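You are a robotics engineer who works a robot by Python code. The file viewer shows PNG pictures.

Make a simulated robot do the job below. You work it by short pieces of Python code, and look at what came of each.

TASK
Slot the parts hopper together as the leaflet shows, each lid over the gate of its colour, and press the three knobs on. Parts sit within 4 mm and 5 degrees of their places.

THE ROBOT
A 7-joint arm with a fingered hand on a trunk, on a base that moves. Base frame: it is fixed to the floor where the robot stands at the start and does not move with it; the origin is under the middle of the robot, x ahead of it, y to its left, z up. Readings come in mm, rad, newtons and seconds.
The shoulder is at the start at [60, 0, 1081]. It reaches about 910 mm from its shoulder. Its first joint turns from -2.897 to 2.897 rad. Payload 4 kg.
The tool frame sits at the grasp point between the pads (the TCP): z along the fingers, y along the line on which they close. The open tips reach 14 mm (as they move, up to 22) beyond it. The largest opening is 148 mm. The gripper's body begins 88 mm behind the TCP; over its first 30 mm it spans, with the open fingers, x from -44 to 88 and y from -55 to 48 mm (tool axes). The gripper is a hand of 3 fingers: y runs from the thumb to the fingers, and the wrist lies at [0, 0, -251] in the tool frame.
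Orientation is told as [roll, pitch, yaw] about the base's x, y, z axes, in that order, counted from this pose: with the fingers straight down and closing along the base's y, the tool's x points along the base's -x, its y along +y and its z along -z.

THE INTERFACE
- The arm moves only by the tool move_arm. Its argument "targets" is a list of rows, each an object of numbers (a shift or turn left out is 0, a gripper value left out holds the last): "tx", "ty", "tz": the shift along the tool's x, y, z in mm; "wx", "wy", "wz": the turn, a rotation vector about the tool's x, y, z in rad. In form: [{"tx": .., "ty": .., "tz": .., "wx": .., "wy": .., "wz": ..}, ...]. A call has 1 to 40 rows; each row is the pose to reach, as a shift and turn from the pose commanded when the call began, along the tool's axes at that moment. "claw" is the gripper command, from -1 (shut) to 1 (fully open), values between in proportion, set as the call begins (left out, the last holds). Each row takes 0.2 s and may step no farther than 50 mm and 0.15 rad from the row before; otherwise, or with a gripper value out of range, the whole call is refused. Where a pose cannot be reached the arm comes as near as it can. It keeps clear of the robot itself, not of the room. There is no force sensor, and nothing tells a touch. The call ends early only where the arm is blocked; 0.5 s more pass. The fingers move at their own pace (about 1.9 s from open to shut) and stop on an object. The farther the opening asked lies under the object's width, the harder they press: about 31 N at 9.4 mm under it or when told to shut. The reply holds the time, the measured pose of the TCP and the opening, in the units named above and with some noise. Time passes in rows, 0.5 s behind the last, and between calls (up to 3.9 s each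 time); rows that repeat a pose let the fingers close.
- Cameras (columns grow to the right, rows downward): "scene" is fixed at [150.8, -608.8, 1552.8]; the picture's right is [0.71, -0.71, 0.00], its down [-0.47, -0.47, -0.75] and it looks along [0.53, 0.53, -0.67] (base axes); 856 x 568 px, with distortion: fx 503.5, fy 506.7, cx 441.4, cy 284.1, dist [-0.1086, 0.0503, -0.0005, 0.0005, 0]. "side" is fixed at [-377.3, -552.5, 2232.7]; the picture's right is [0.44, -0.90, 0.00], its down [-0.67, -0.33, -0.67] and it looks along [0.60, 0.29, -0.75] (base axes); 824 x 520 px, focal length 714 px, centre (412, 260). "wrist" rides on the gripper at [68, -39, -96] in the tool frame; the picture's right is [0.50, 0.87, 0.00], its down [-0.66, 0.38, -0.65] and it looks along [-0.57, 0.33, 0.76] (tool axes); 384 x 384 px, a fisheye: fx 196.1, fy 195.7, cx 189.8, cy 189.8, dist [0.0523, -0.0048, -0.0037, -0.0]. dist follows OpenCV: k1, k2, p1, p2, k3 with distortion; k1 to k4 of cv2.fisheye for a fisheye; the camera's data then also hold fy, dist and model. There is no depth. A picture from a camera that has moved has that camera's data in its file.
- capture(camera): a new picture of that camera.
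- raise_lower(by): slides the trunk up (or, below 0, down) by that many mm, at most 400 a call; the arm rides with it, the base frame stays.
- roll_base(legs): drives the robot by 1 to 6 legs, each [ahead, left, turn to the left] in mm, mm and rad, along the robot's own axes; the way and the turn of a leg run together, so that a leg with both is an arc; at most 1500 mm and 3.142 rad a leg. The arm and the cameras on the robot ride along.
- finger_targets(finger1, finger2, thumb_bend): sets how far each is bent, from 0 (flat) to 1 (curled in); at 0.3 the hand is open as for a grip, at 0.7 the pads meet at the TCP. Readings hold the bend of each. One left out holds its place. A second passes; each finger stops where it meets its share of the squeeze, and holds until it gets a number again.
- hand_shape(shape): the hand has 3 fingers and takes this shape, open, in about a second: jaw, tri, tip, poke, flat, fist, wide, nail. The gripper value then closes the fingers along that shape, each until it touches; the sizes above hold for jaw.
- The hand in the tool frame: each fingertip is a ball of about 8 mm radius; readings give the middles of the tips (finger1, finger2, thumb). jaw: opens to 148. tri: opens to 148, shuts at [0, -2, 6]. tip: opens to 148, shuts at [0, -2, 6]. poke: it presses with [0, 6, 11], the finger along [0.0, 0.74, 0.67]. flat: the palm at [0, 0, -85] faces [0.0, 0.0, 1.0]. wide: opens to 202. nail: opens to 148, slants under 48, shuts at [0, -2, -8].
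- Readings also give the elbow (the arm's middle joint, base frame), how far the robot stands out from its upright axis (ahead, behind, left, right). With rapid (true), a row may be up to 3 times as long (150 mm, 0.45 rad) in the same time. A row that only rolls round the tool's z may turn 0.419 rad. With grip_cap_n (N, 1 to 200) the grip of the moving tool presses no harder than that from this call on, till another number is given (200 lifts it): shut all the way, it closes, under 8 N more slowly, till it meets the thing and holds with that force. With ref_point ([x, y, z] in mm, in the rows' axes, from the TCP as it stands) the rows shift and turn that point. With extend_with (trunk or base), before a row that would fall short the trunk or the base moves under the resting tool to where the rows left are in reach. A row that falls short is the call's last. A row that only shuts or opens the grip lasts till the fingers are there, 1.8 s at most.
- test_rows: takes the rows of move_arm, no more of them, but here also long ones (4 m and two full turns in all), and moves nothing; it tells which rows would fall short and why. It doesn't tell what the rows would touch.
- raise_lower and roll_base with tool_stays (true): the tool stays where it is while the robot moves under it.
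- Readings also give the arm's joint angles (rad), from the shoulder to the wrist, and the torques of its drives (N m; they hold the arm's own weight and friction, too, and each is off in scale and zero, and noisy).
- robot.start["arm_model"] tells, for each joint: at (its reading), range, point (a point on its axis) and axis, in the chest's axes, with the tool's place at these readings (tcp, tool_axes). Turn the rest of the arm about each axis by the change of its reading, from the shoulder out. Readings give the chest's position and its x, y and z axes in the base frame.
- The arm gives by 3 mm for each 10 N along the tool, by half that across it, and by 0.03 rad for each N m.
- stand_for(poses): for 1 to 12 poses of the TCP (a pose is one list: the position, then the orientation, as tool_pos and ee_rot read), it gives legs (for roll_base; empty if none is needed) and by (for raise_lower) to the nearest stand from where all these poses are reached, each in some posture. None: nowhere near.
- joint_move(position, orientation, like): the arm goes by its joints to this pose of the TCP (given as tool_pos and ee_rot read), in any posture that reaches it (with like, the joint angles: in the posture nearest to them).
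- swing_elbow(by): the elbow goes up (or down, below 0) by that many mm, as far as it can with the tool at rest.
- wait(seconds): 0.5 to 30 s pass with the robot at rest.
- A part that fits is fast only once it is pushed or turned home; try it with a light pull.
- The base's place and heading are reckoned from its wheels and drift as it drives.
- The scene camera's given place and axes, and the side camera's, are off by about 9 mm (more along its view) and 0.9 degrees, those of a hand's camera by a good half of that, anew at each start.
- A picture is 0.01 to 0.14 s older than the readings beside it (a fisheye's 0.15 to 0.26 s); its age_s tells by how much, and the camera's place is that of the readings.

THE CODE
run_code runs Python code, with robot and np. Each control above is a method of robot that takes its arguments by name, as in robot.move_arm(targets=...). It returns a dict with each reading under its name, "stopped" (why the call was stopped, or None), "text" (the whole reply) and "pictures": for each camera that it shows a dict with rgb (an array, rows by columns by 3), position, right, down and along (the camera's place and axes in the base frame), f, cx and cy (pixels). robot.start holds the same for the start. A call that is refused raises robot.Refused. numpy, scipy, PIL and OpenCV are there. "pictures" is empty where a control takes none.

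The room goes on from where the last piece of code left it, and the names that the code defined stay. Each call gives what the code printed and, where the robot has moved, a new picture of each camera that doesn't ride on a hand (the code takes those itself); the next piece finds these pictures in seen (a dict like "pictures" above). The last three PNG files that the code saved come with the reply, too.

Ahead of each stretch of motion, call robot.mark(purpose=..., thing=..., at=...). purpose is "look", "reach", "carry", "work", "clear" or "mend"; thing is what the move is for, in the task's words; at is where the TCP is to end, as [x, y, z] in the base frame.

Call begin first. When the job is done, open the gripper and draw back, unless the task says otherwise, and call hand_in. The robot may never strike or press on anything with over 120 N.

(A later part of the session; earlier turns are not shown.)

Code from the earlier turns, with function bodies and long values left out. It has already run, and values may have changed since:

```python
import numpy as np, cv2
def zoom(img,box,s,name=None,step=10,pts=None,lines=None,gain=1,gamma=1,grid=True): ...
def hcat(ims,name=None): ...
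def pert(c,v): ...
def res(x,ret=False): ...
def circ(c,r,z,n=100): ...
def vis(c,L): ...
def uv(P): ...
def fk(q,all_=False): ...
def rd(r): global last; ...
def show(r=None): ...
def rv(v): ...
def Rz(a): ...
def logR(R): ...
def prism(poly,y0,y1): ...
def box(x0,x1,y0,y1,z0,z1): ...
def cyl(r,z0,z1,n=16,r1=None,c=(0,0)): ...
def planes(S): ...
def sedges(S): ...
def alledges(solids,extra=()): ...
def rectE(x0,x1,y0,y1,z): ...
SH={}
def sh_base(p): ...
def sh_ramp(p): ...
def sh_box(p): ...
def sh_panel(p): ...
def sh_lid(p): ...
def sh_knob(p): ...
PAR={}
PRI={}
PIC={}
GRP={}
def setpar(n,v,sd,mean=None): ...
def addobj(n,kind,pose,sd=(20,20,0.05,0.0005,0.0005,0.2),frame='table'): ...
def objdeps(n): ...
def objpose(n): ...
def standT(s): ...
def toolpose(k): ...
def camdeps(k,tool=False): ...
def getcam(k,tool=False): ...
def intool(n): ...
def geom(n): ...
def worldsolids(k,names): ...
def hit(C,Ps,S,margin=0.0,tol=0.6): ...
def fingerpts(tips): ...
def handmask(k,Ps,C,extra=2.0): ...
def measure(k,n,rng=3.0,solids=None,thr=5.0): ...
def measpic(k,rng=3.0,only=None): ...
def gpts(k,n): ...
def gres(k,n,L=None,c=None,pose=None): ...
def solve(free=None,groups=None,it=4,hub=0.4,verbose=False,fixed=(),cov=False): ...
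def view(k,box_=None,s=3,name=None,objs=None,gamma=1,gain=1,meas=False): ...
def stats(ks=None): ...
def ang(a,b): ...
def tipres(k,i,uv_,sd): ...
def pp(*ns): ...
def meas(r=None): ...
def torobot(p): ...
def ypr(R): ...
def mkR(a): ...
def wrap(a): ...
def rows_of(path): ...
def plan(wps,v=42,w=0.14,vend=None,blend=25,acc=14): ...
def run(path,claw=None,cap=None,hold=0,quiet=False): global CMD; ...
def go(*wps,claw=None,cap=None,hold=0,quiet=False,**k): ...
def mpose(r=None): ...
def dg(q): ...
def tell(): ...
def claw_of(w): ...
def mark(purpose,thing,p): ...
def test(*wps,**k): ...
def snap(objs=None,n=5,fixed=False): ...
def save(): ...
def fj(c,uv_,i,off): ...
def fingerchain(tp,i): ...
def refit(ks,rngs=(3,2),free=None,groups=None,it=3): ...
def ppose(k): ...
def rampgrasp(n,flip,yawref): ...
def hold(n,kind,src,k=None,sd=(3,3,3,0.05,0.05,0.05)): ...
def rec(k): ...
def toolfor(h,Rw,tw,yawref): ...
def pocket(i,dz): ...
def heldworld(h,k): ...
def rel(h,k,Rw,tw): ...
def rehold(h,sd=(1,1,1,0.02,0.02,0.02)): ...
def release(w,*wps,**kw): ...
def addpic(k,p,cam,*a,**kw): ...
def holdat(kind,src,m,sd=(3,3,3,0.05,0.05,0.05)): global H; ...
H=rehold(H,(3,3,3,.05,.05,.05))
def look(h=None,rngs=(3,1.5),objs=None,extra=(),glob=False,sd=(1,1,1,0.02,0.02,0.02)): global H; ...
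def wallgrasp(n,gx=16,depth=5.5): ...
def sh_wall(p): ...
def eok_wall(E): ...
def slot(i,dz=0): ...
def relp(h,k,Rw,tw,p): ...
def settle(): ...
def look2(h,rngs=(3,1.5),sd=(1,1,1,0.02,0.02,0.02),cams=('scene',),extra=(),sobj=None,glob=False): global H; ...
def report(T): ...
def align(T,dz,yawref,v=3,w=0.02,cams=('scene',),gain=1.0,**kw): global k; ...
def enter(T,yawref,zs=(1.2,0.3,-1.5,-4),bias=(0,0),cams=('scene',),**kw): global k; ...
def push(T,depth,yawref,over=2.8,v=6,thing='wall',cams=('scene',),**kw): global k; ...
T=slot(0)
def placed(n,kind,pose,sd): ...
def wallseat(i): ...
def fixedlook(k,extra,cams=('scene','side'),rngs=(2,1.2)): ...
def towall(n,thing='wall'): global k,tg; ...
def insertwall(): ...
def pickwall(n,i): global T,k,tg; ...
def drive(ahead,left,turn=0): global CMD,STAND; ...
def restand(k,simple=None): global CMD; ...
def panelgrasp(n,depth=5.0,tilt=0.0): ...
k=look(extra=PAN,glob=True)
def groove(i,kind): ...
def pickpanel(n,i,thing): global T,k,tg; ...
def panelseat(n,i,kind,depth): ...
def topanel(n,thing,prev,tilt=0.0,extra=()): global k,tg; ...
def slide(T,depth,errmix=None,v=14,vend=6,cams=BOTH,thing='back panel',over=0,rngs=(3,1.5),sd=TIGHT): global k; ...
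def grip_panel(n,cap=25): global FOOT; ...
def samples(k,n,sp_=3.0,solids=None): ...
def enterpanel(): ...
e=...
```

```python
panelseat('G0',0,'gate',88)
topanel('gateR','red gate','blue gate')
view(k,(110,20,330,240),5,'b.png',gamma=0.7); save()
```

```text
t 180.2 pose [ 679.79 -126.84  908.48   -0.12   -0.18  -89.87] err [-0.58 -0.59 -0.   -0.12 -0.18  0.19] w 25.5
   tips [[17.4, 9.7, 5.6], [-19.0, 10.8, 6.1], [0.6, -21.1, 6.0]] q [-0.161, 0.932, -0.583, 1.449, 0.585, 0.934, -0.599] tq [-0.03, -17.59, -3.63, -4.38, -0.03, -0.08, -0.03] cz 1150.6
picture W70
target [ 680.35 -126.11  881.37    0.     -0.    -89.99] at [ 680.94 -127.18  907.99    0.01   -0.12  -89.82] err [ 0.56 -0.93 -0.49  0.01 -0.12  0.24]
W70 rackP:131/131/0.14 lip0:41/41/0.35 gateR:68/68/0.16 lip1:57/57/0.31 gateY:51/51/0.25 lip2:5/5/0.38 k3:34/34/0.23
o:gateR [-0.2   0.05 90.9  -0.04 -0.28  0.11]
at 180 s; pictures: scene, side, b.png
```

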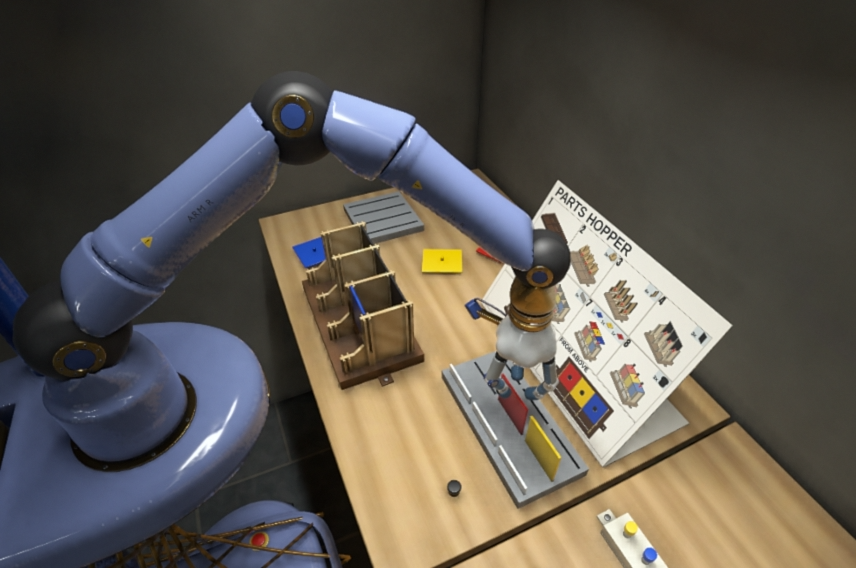

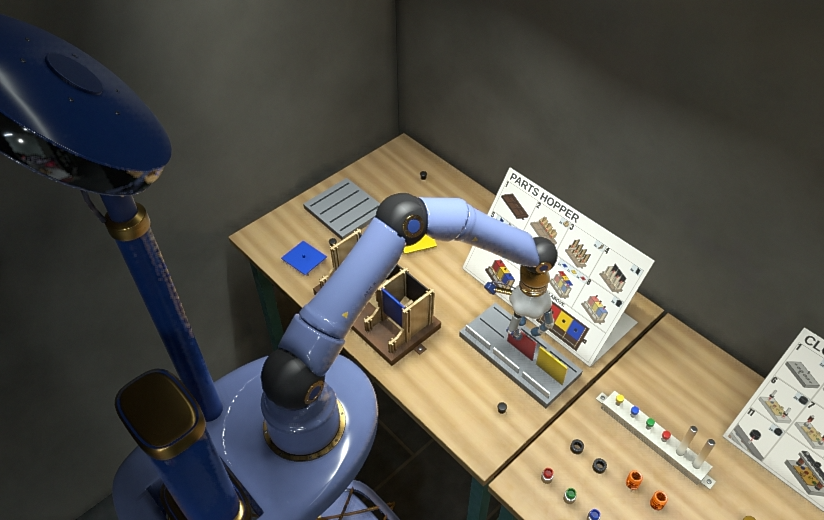

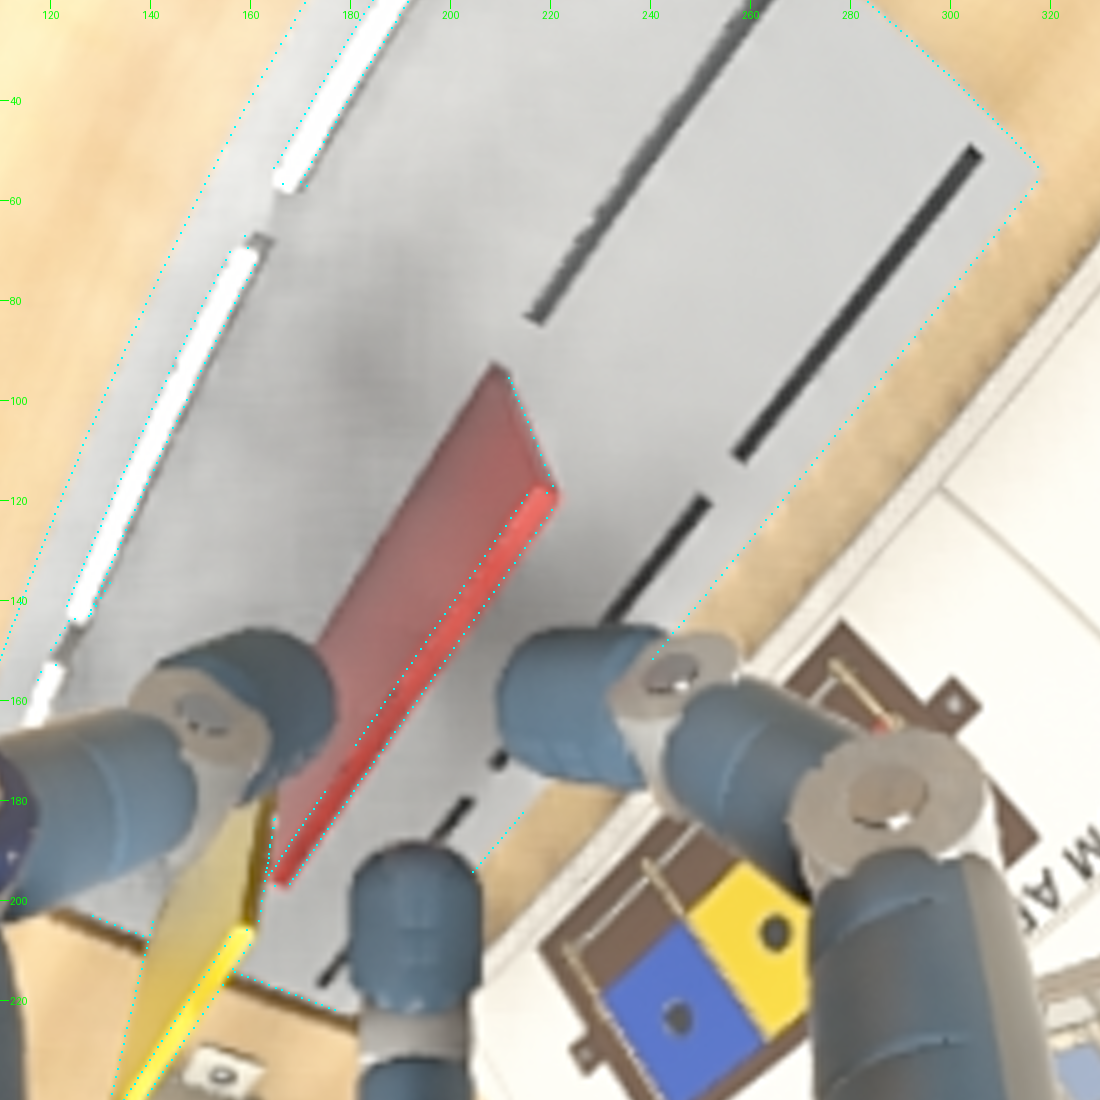

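```python
pickpanel('gateR',2,'red gate'); pp('o:A2','o:A3')
view(k,(110,20,330,240),5,'a.png',gamma=0.7)
```

```text
off by reading [-0.11  0.93  0.41  0.06 -0.06 -0.45]
t 182.5 pose [ 680.21 -125.08  881.88    0.05   -0.18  -90.44] err [ 0.2   0.47  0.12  0.06 -0.23 -0.26] w 5.2
   tips [[10.5, 6.3, 5.9], [-7.7, 5.2, 7.2], [-0.3, -12.4, 5.7]] q [-0.164, 0.983, -0.585, 1.45, 0.63, 0.899, -0.616] tq [0.13, -17.45, -3.68, -4.41, -0.02, 0.01, -0.03] cz 1149.7
t 186.8 pose [ 505.11  297.81 1028.56    0.      0.45  -90.27] err [-0.96  2.36 -0.71 -0.04  0.16 -0.01] w 6.4
   tips [[5.1, 4.0, 3.5], [-4.7, 4.2, 3.8], [-0.1, -9.5, 4.8]] q [-1.196, 0.553, -0.641, 1.698, 0.38, 1.023, 0.422] tq [0.23, -13.35, -2.62, -5.41, 0.01, -0.06, -0.04] cz 1150.3
picture W71
W71 base:159/160/0.36 rackW:95/95/0.10 rackP:28/28/0.12 lip1:7/7/0.42 gateY:15/15/0.23 lip2:5/5/0.42 lidB:49/49/0.21 lidY:55/55/0.15 lidR:48/48/0.24 k1:34/34/0.17 R2:28/28/0.27 A0:39/45/0.80 A1:31/31/0.24 A2:92/102/0.32 A3:178/186/0.44 B2:23/23/0.26 B0:5/10/0.19 G0:6/6/0.38 h62:107/112/0.16
S71 A2:153/160/0.28 A3:126/142/0.31 h62:34/37/0.22
D71 A2:117/118/0.28 A3:99/101/0.33 h62:32/32/0.28
foot vs place [ 0.14  2.37  8.85 -0.   -0.35  0.41] err [-0.34  1.76  0.35 -0.01  0.08  0.04] in hand [-0.57 -3.21  7.66  0.   -0.77 90.39]
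o:A2 [  0.45  43.13 145.92  -0.04   0.04   0.08]
o:A3 [  0.59 129.   145.69  -0.07   0.07   0.25]
at 187 s; pictures: scene, side, a.png
```

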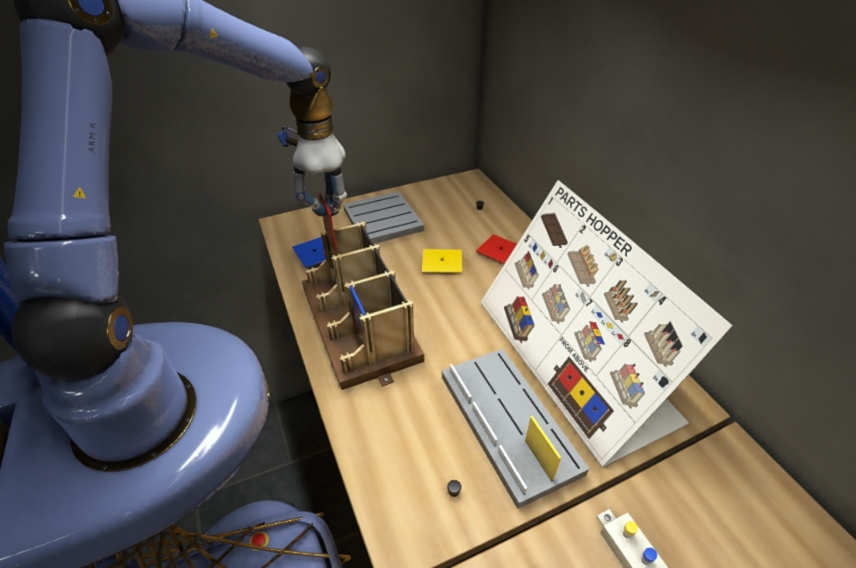

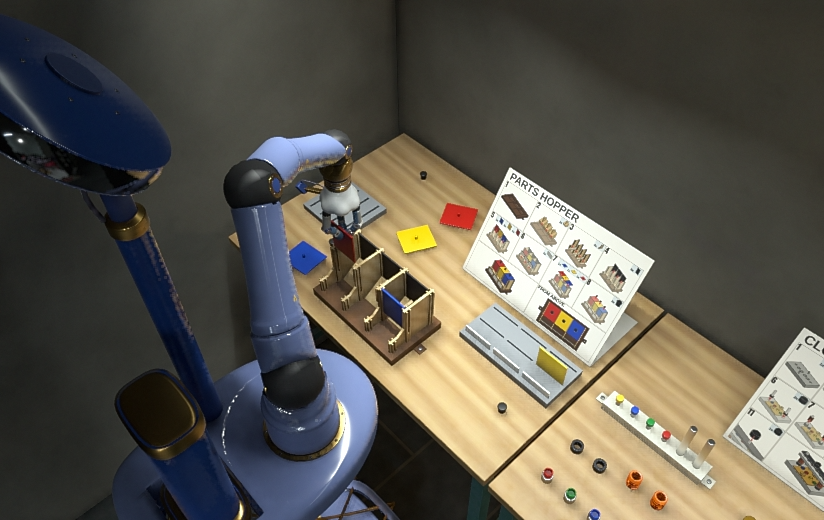

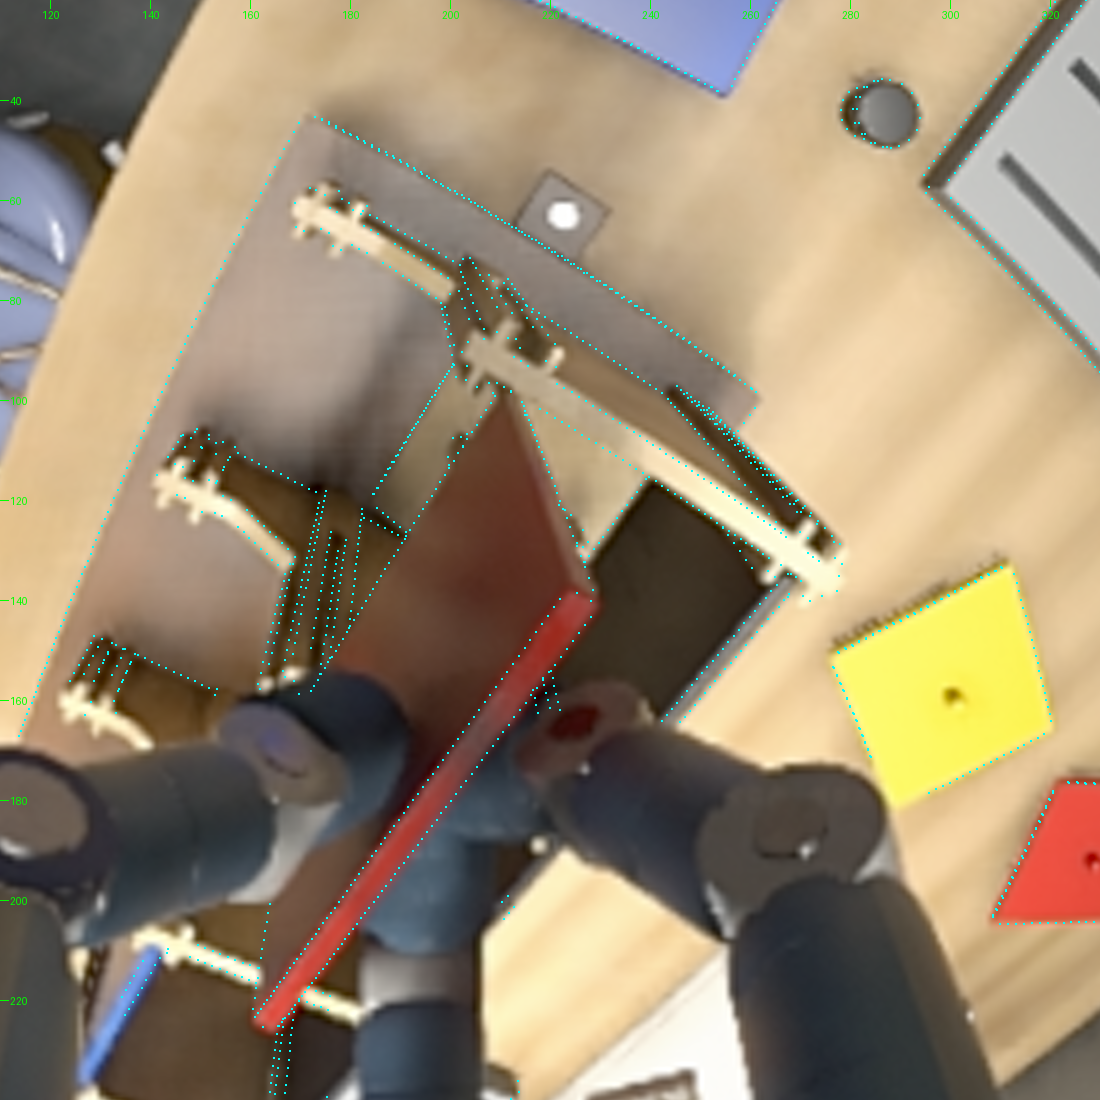

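```python
def fresh(names,ks,rngs=(2,1.5)):
    """forget older sightings of these parts: they may have shifted in their slots"""
    for n in names:
        for g in [g for g in GRP if g[1]==n and g[0] not in ks]: del GRP[g]
        m=PAR['o:'+n].copy(); PRI['o:'+n]=(m,np.array([0.5,1.0,0.25,0.008,0.002,0.004]))
    for r_ in rngs:
        for kk in ks: measpic(kk,r_,only=None if PIC[kk]['cam']=='wrist' else list(names)+[H])
        solve(['o:'+n for n in names]+['p:'+ks[0]]+(['o:'+H] if H in PIC[ks[0]]['objs'] else []),[g for g in GRP if g[0] in ks],it=3)
ks=[k,'S'+k[1:],'D'+k[1:]]
fresh(['A2','A3'],ks); pp('o:A2','o:A3','p:'+k); stats(ks); T=groove(2,'gate'); report(T)
hcat([view(k,(160,60,240,170),7,gamma=0.7),zoom(PIC[k]['c0'].imgf,(160,60,240,170),7,gamma=0.7)],'a.png')
```

```text
o:A2 [  0.13  43.41 146.03  -0.16   0.06   0.15]
o:A3 [  0.39 130.3  145.69  -0.55   0.12   0.27]
p:W71 [ 0.3   0.09  1.32 -0.04 -0.03  0.01]
W71 base:159/159/0.30 rackW:95/95/0.14 rackP:28/28/0.12 lip1:7/7/0.37 gateY:15/15/0.19 lip2:5/5/0.33 lidB:49/49/0.29 lidY:55/55/0.15 lidR:48/48/0.23 k1:34/34/0.15 R2:28/28/0.18 A0:41/44/0.87 A1:30/30/0.30 A2:99/103/0.31 A3:182/186/0.17 B2:23/23/0.26 B0:8/10/0.32 G0:7/7/0.29 h62:107/112/0.13
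S71 A2:156/160/0.24 A3:137/142/0.24 h62:35/36/0.22
D71 A2:121/121/0.20 A3:102/102/0.18 h62:32/32/0.26
foot vs place [ 0.37  2.1   8.92 -0.18 -0.35  0.43] err [-0.44  2.58  0.62 -0.11  0.1   0.  ] in hand [-0.51 -3.15  7.51 -0.07 -0.79 90.35]
at 187 s; pictures: a.png
```

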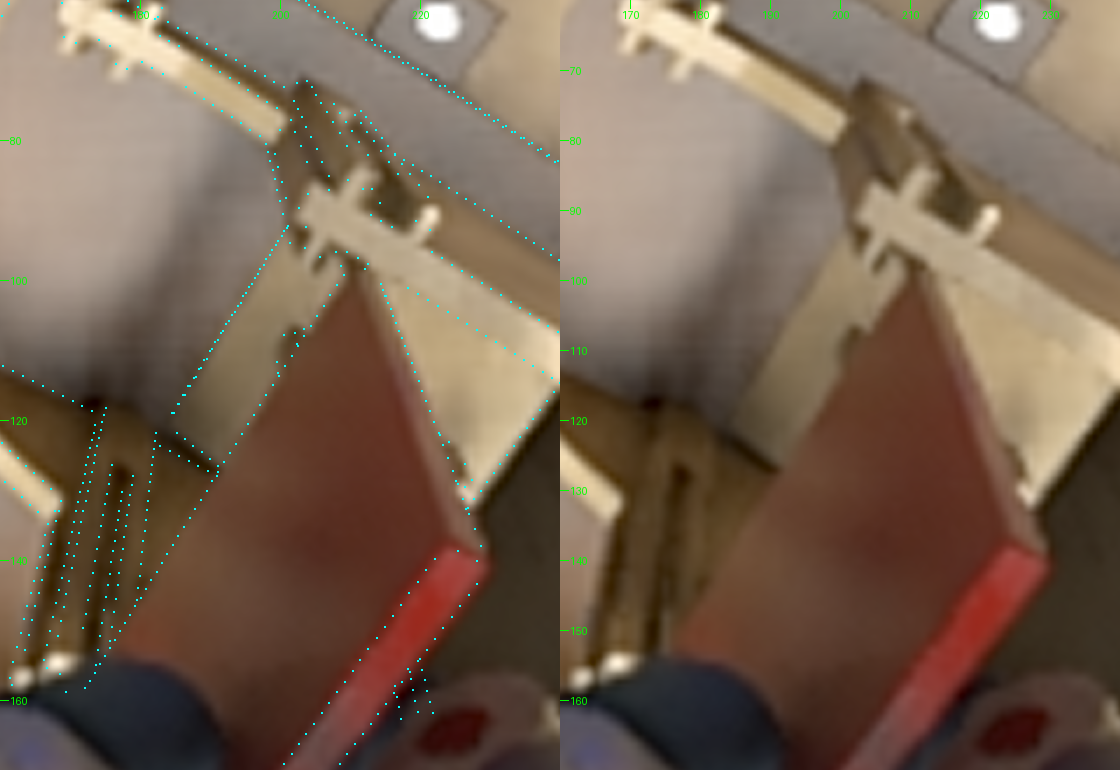

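```python
e=enterpanel()
if e[2]<-2.6:
    e=slide(T,88,lambda e:e*[.85,.85,1,.7,.7,.7],vend=2.5,over=1.5,thing='red gate')
view(k,(110,20,330,240),5,'a.png',gamma=0.7)
```

```text
picture W72
foot vs place [ 0.53 -0.86  1.55  0.01 -0.41 -0.05] err [-0.49  1.66 -0.05 -0.26 -0.25 -0.11] in hand [-0.52 -3.15  7.55  0.09 -0.85 90.42]
picture W73
tq [0.04, -13.95, -2.64, -5.33, 0.0, -0.01, 0.01]
foot vs place [-0.49 -0.68 -3.51  0.12  0.07 -0.01] err [-0.79  0.8   0.24 -0.09 -0.19 -0.16] in hand [-0.55 -3.24  7.74  0.04 -0.84 90.45]
picture W74
tq [0.03, -12.09, -2.02, -3.18, 0.08, -0.48, -0.03]
foot vs place [  0.88   1.4  -86.58  -0.1    0.24   0.03] err [ 0.65  1.5   2.68 -0.07  0.04 -0.21] in hand [-1.33 -3.29  8.22 -0.06 -0.77 90.58]
top vs place [  1.25   1.55 -86.58  -0.1    0.24   0.03]
at 192 s; pictures: scene, side, a.png
```

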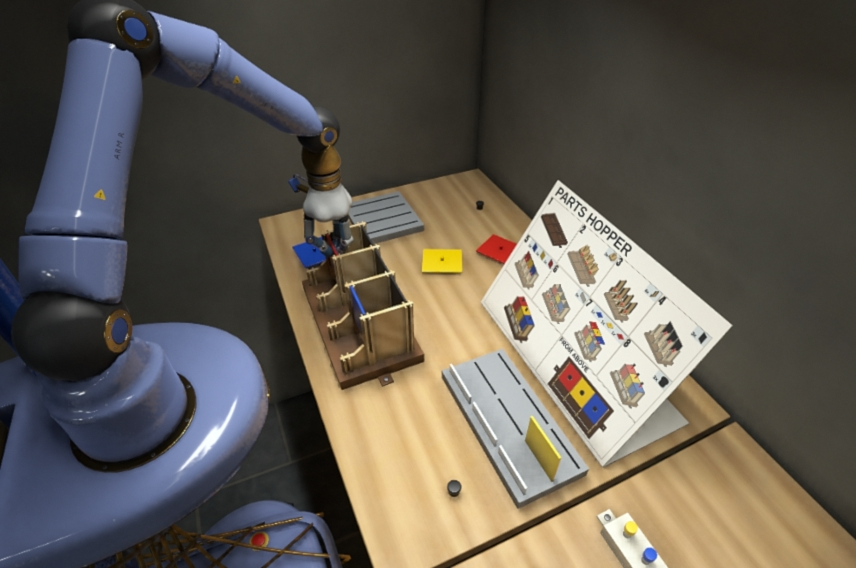

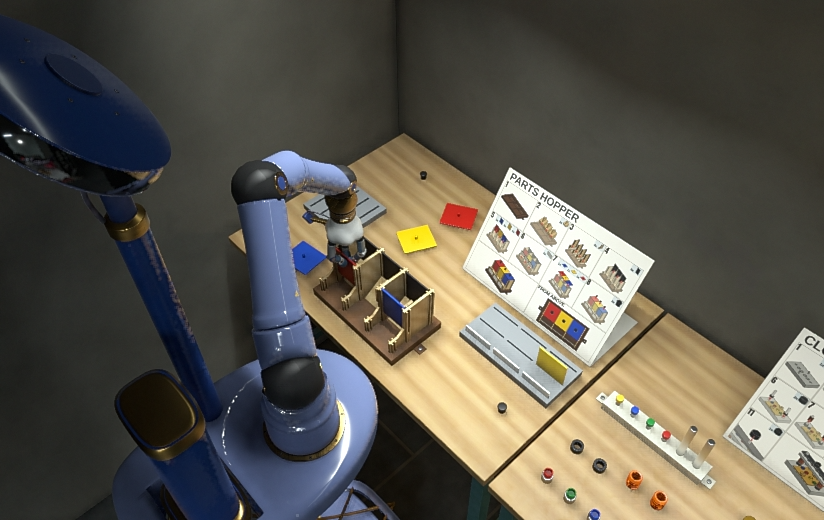

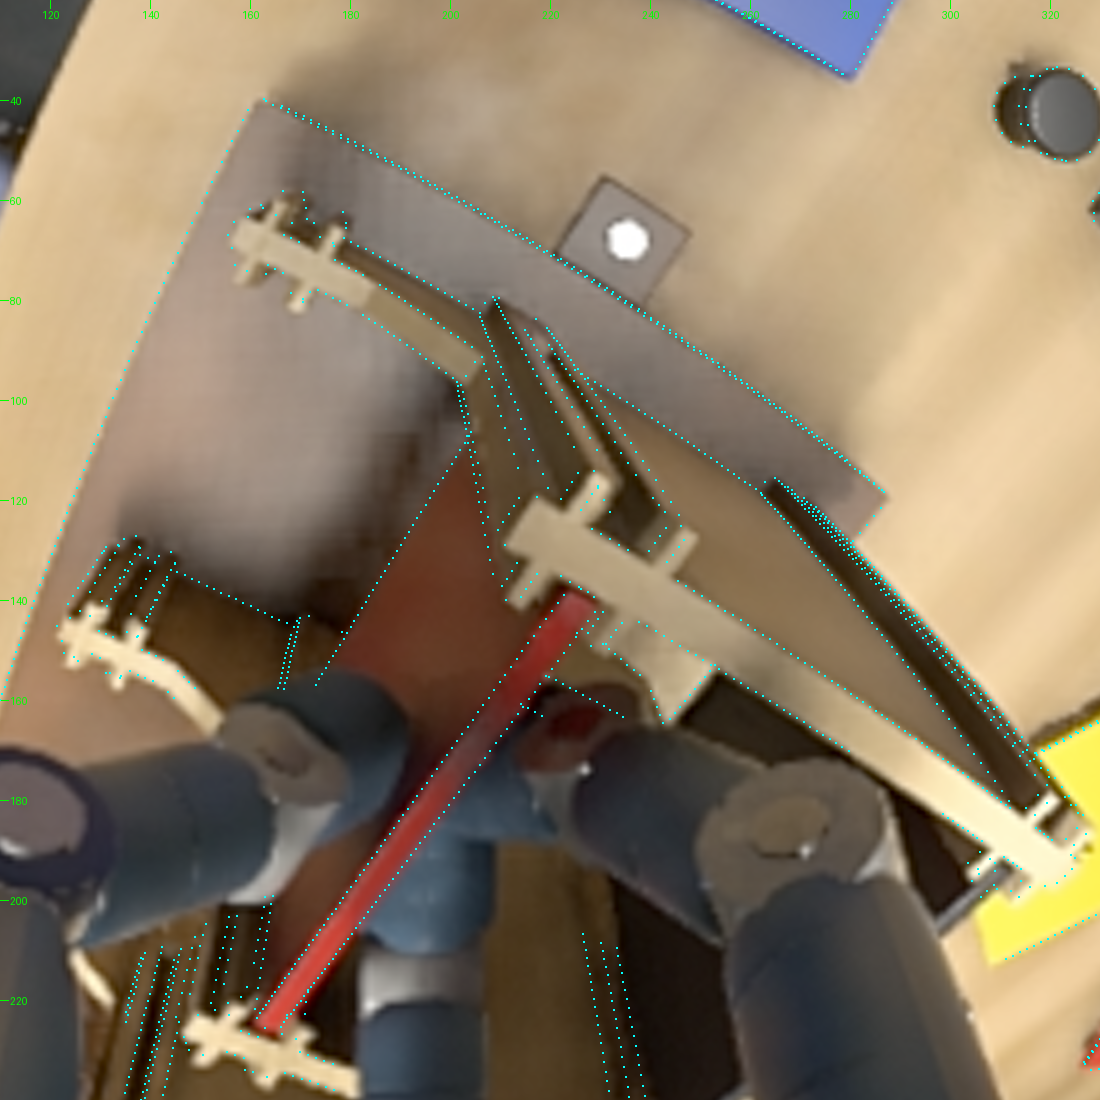

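```python
panelseat('G2',2,'gate',87.5)
topanel('gateY','yellow gate','red gate')
view(k,(110,20,330,240),5,'b.png',gamma=0.7); save()
```

```text
t 196.7 pose [ 680.83 -215.87  908.49   -0.12   -0.29  -90.33] err [ 0.21  0.38  0.23 -0.12 -0.29 -0.25] w 26.7
   tips [[17.0, 10.2, 5.4], [-16.9, 9.3, 5.6], [0.5, -20.4, 6.5]] q [0.04, 0.988, -0.553, 1.309, 0.553, 0.991, -0.695] tq [-0.25, -18.48, -3.33, -4.56, -0.03, -0.09, -0.02] cz 1151.1
picture W75
target [ 680.37 -215.96  881.2     0.     -0.    -90.17] at [ 680.83 -216.6   907.87   -0.04   -0.18  -90.28] err [ 0.2  -0.35 -0.39 -0.04 -0.18 -0.21]
W75 rackP:114/115/0.17 lip1:41/41/0.37 gateY:67/67/0.11 lip2:56/57/0.38 k3:34/34/0.18
o:gateY [ -0.03 -89.79  90.79  -0.36   0.16  -0.07]
at 197 s; pictures: scene, side, b.png
```

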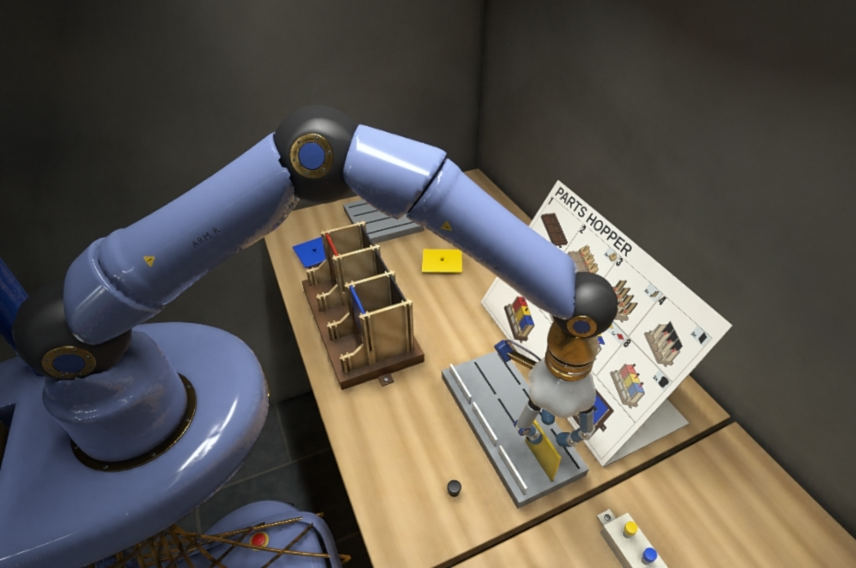

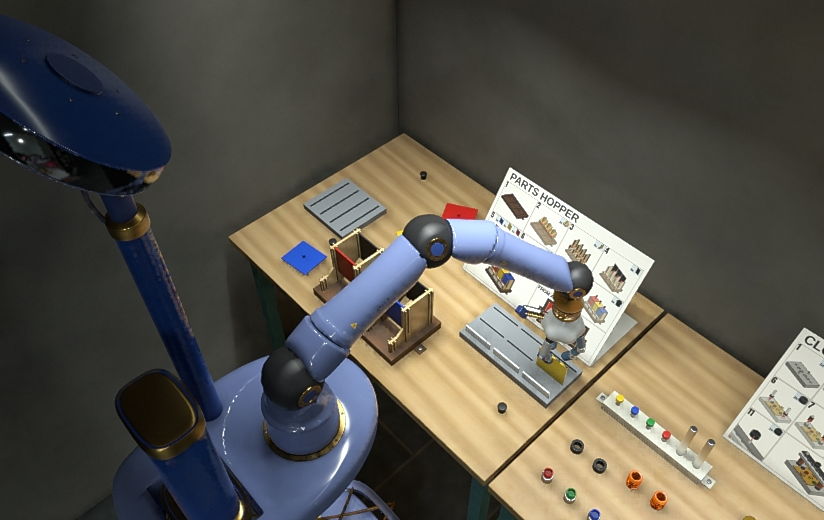

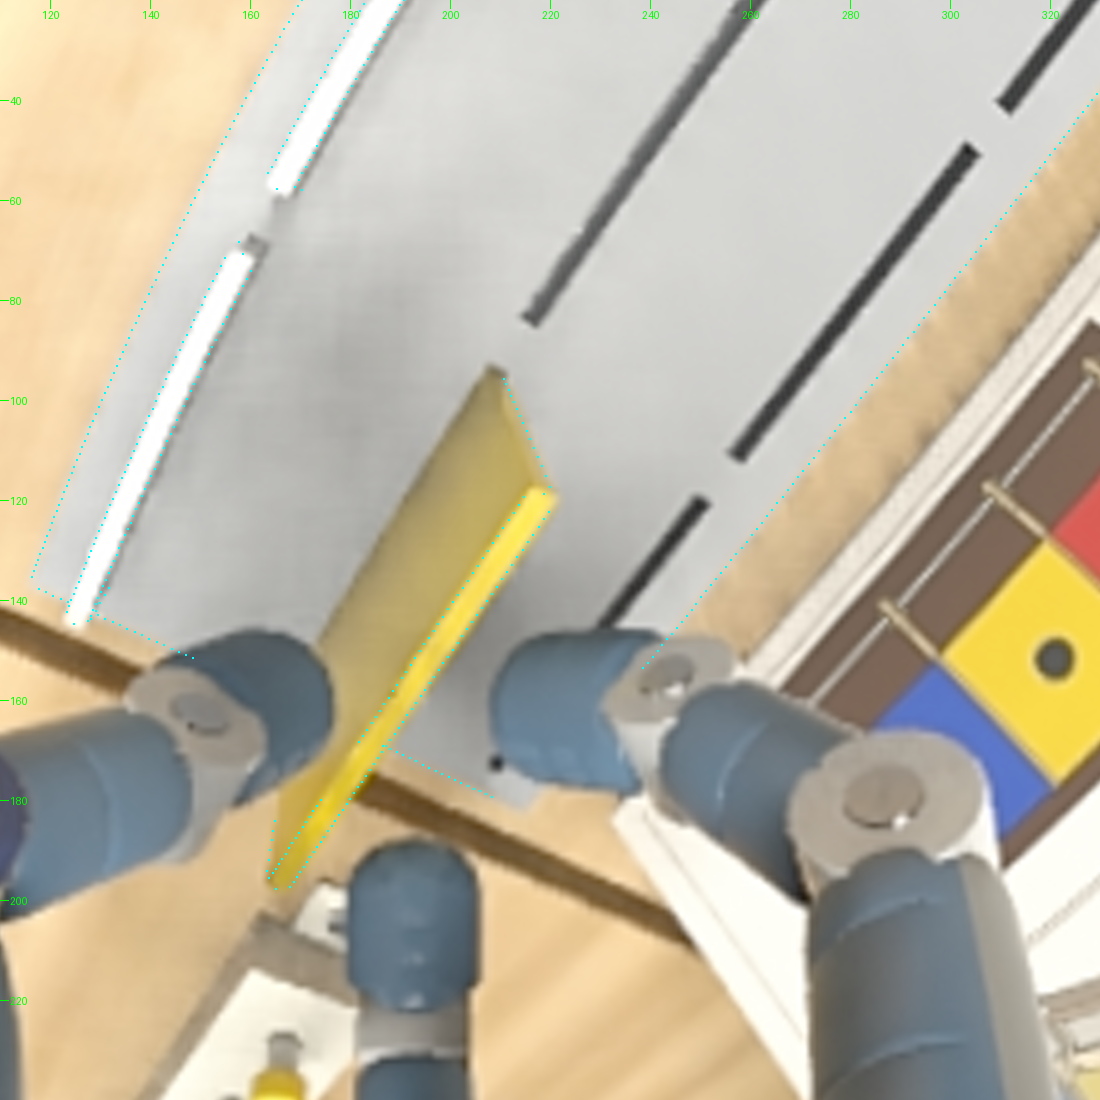

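```python
import inspect
pickpanel('gateY',1,'yellow gate')
fresh(['A1','A2'],[k,'S'+k[1:],'D'+k[1:]]); T=groove(1,'gate'); report(T)
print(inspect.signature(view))
```

```text
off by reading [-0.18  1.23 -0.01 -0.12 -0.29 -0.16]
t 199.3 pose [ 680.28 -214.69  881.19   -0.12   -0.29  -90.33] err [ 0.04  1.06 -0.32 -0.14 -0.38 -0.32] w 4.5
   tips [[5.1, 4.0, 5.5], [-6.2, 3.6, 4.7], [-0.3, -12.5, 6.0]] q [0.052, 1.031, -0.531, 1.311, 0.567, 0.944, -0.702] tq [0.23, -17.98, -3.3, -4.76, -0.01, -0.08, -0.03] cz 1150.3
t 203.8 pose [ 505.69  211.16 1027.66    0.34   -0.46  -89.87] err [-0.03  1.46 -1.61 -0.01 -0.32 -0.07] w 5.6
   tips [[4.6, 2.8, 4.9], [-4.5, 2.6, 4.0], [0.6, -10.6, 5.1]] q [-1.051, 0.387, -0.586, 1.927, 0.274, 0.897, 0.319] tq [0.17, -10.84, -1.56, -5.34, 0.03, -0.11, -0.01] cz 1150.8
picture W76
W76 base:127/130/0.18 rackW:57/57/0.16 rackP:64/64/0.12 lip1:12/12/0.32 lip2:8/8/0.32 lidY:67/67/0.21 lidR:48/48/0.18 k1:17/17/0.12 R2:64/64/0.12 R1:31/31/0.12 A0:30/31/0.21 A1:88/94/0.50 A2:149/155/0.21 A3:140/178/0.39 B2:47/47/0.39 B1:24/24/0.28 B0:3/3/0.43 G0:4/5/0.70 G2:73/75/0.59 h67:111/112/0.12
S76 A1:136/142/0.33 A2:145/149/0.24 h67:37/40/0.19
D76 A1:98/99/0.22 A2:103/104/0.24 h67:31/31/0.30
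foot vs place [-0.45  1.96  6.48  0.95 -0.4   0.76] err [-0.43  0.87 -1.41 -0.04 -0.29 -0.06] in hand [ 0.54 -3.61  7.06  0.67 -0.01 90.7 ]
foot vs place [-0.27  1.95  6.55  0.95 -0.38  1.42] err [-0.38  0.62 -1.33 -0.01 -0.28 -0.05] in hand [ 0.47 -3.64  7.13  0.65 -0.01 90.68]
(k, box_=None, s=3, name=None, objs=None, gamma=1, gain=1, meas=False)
at 204 s; pictures: scene, side
```

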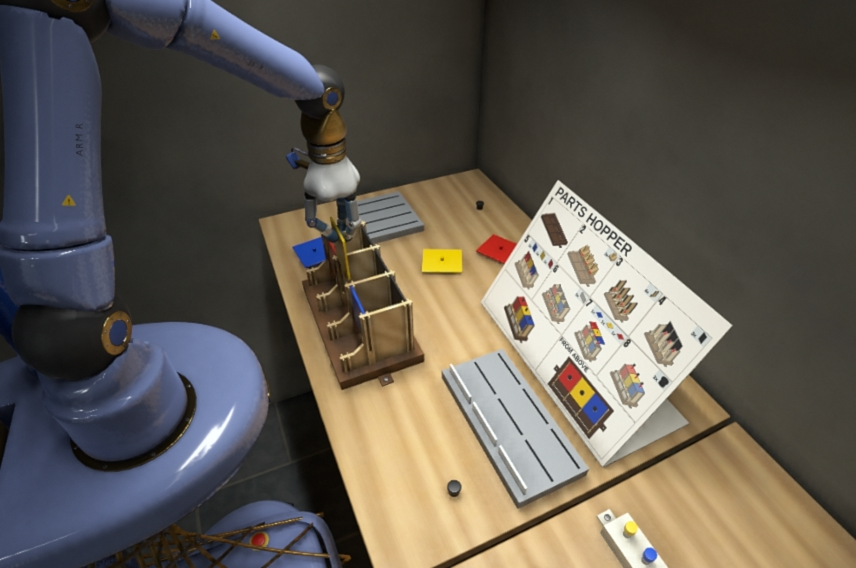

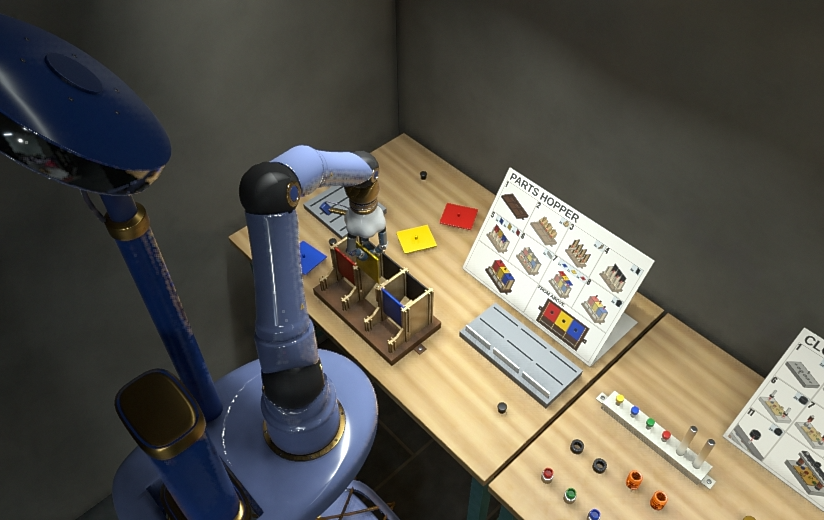

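```python
e=enterpanel()
view(k,None,3,'w.png')
```

```text
picture W77
foot vs place [-0.34 -0.33  2.64 -0.26  0.15 -0.27] err [-0.58  0.72 -0.71 -0.05 -0.2  -0.14] in hand [ 0.51 -3.57  6.94  0.43  0.06 90.5 ]
picture W78
tq [-0.01, -11.66, -1.86, -5.01, -0.02, -0.06, -0.01]
foot vs place [ 0.1   0.5  -3.2   0.3   0.39  0.32] err [ 0.1   0.72 -0.09  0.16 -0.25  0.09] in hand [ 0.44 -3.55  7.11  0.53  0.5  90.59]
at 206 s; pictures: scene, side, w.png
```

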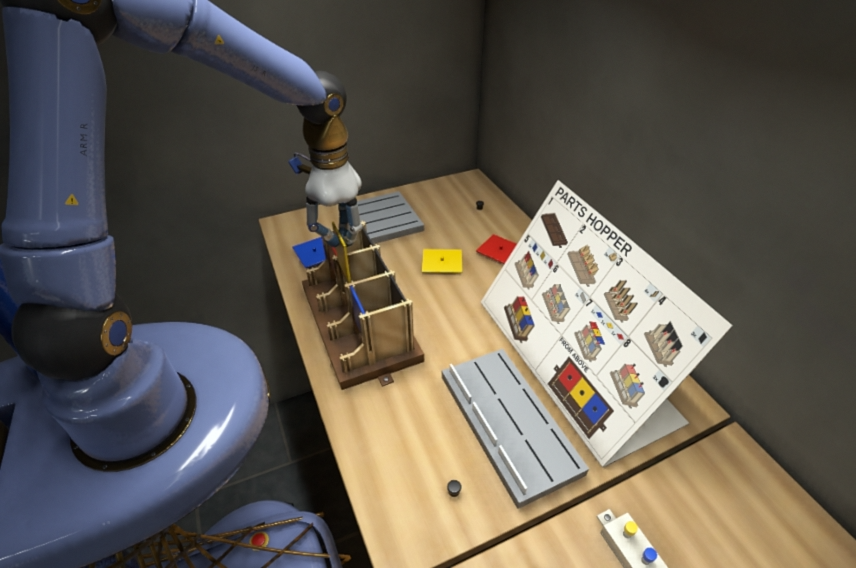

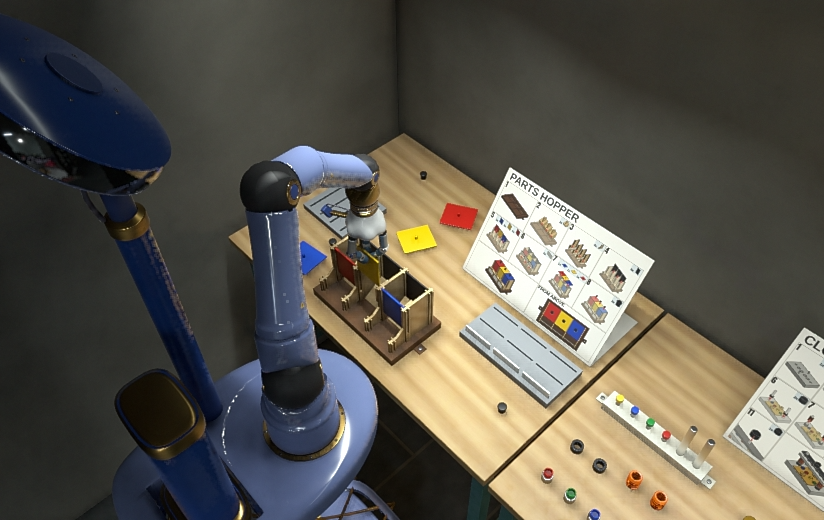

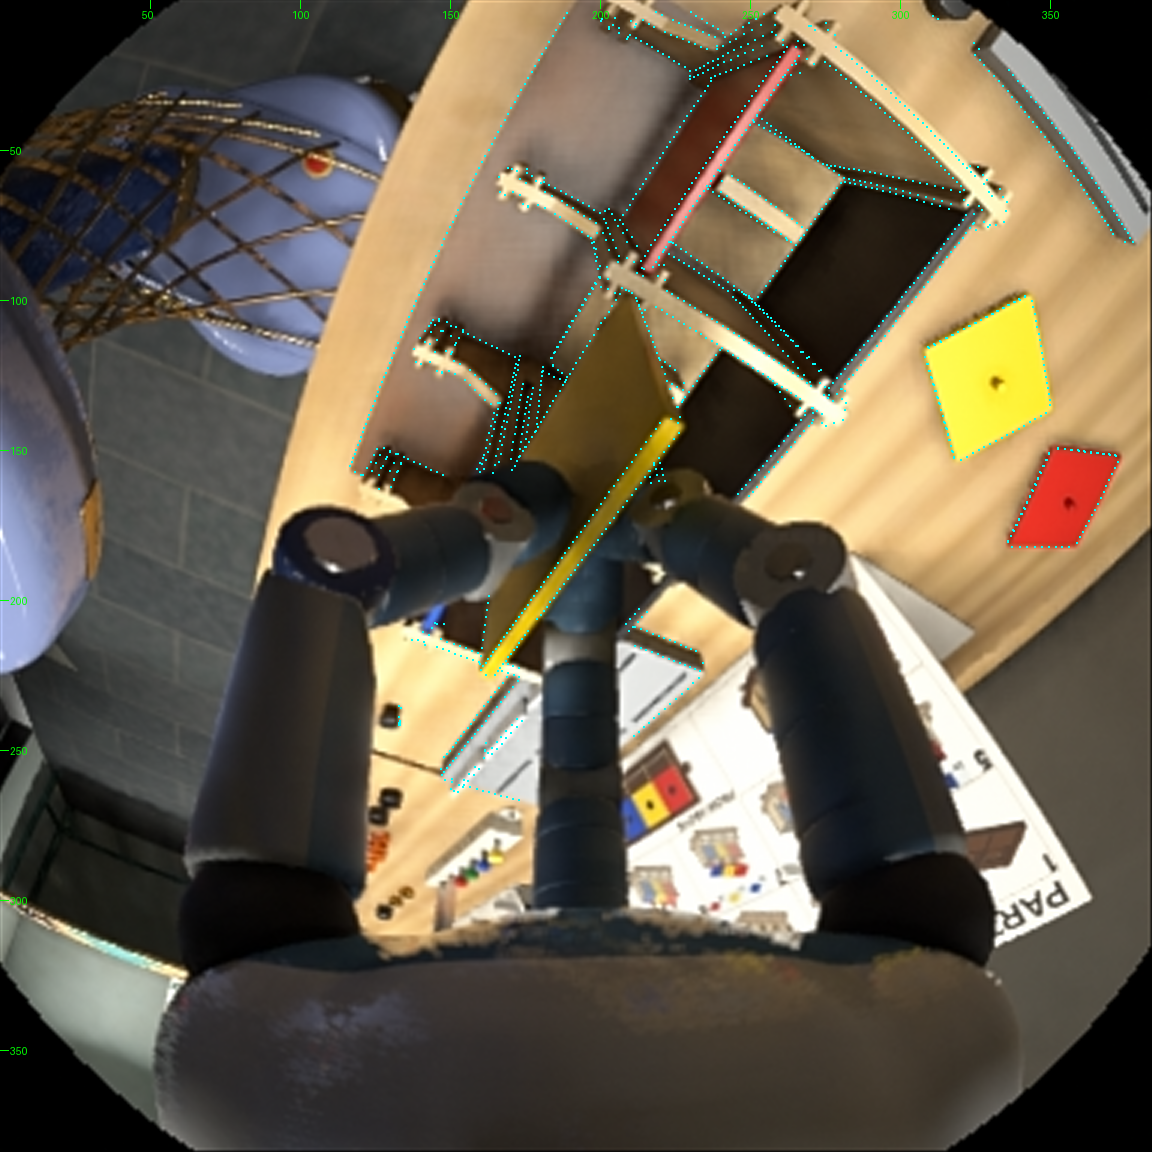

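```python
e=slide(T,88,lambda e:e*[.85,.85,1,.7,.7,.7],vend=2.5,over=1.5,thing='yellow gate')
view(k,None,3,'w.png')
print(PAR['s:wall'],PAR['s:lip'],PAR['s:gate'])
for n in ['lip0','lip1','lip2']: pp('o:'+n)
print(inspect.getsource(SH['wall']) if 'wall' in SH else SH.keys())
```

```text
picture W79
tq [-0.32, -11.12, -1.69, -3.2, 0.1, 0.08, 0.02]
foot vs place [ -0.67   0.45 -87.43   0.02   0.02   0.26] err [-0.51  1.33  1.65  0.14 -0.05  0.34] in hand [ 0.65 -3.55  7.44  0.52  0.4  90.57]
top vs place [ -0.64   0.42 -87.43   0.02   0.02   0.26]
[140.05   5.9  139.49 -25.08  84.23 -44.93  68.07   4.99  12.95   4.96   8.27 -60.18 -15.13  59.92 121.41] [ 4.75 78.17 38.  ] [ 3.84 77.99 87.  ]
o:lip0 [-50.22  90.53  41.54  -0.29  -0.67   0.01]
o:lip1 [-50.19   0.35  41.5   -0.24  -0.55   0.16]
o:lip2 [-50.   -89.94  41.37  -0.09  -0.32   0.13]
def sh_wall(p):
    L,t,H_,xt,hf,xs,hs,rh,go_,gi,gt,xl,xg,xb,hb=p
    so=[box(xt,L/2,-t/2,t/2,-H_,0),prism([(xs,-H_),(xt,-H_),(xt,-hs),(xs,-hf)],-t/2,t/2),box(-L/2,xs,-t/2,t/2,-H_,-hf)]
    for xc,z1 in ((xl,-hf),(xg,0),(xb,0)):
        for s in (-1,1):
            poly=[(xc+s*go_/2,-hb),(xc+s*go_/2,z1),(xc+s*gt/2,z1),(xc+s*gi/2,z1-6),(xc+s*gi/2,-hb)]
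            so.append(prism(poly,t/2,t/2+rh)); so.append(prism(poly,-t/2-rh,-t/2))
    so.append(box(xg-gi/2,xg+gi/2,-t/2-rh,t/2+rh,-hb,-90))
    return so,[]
at 208 s; pictures: scene, side, w.png
```

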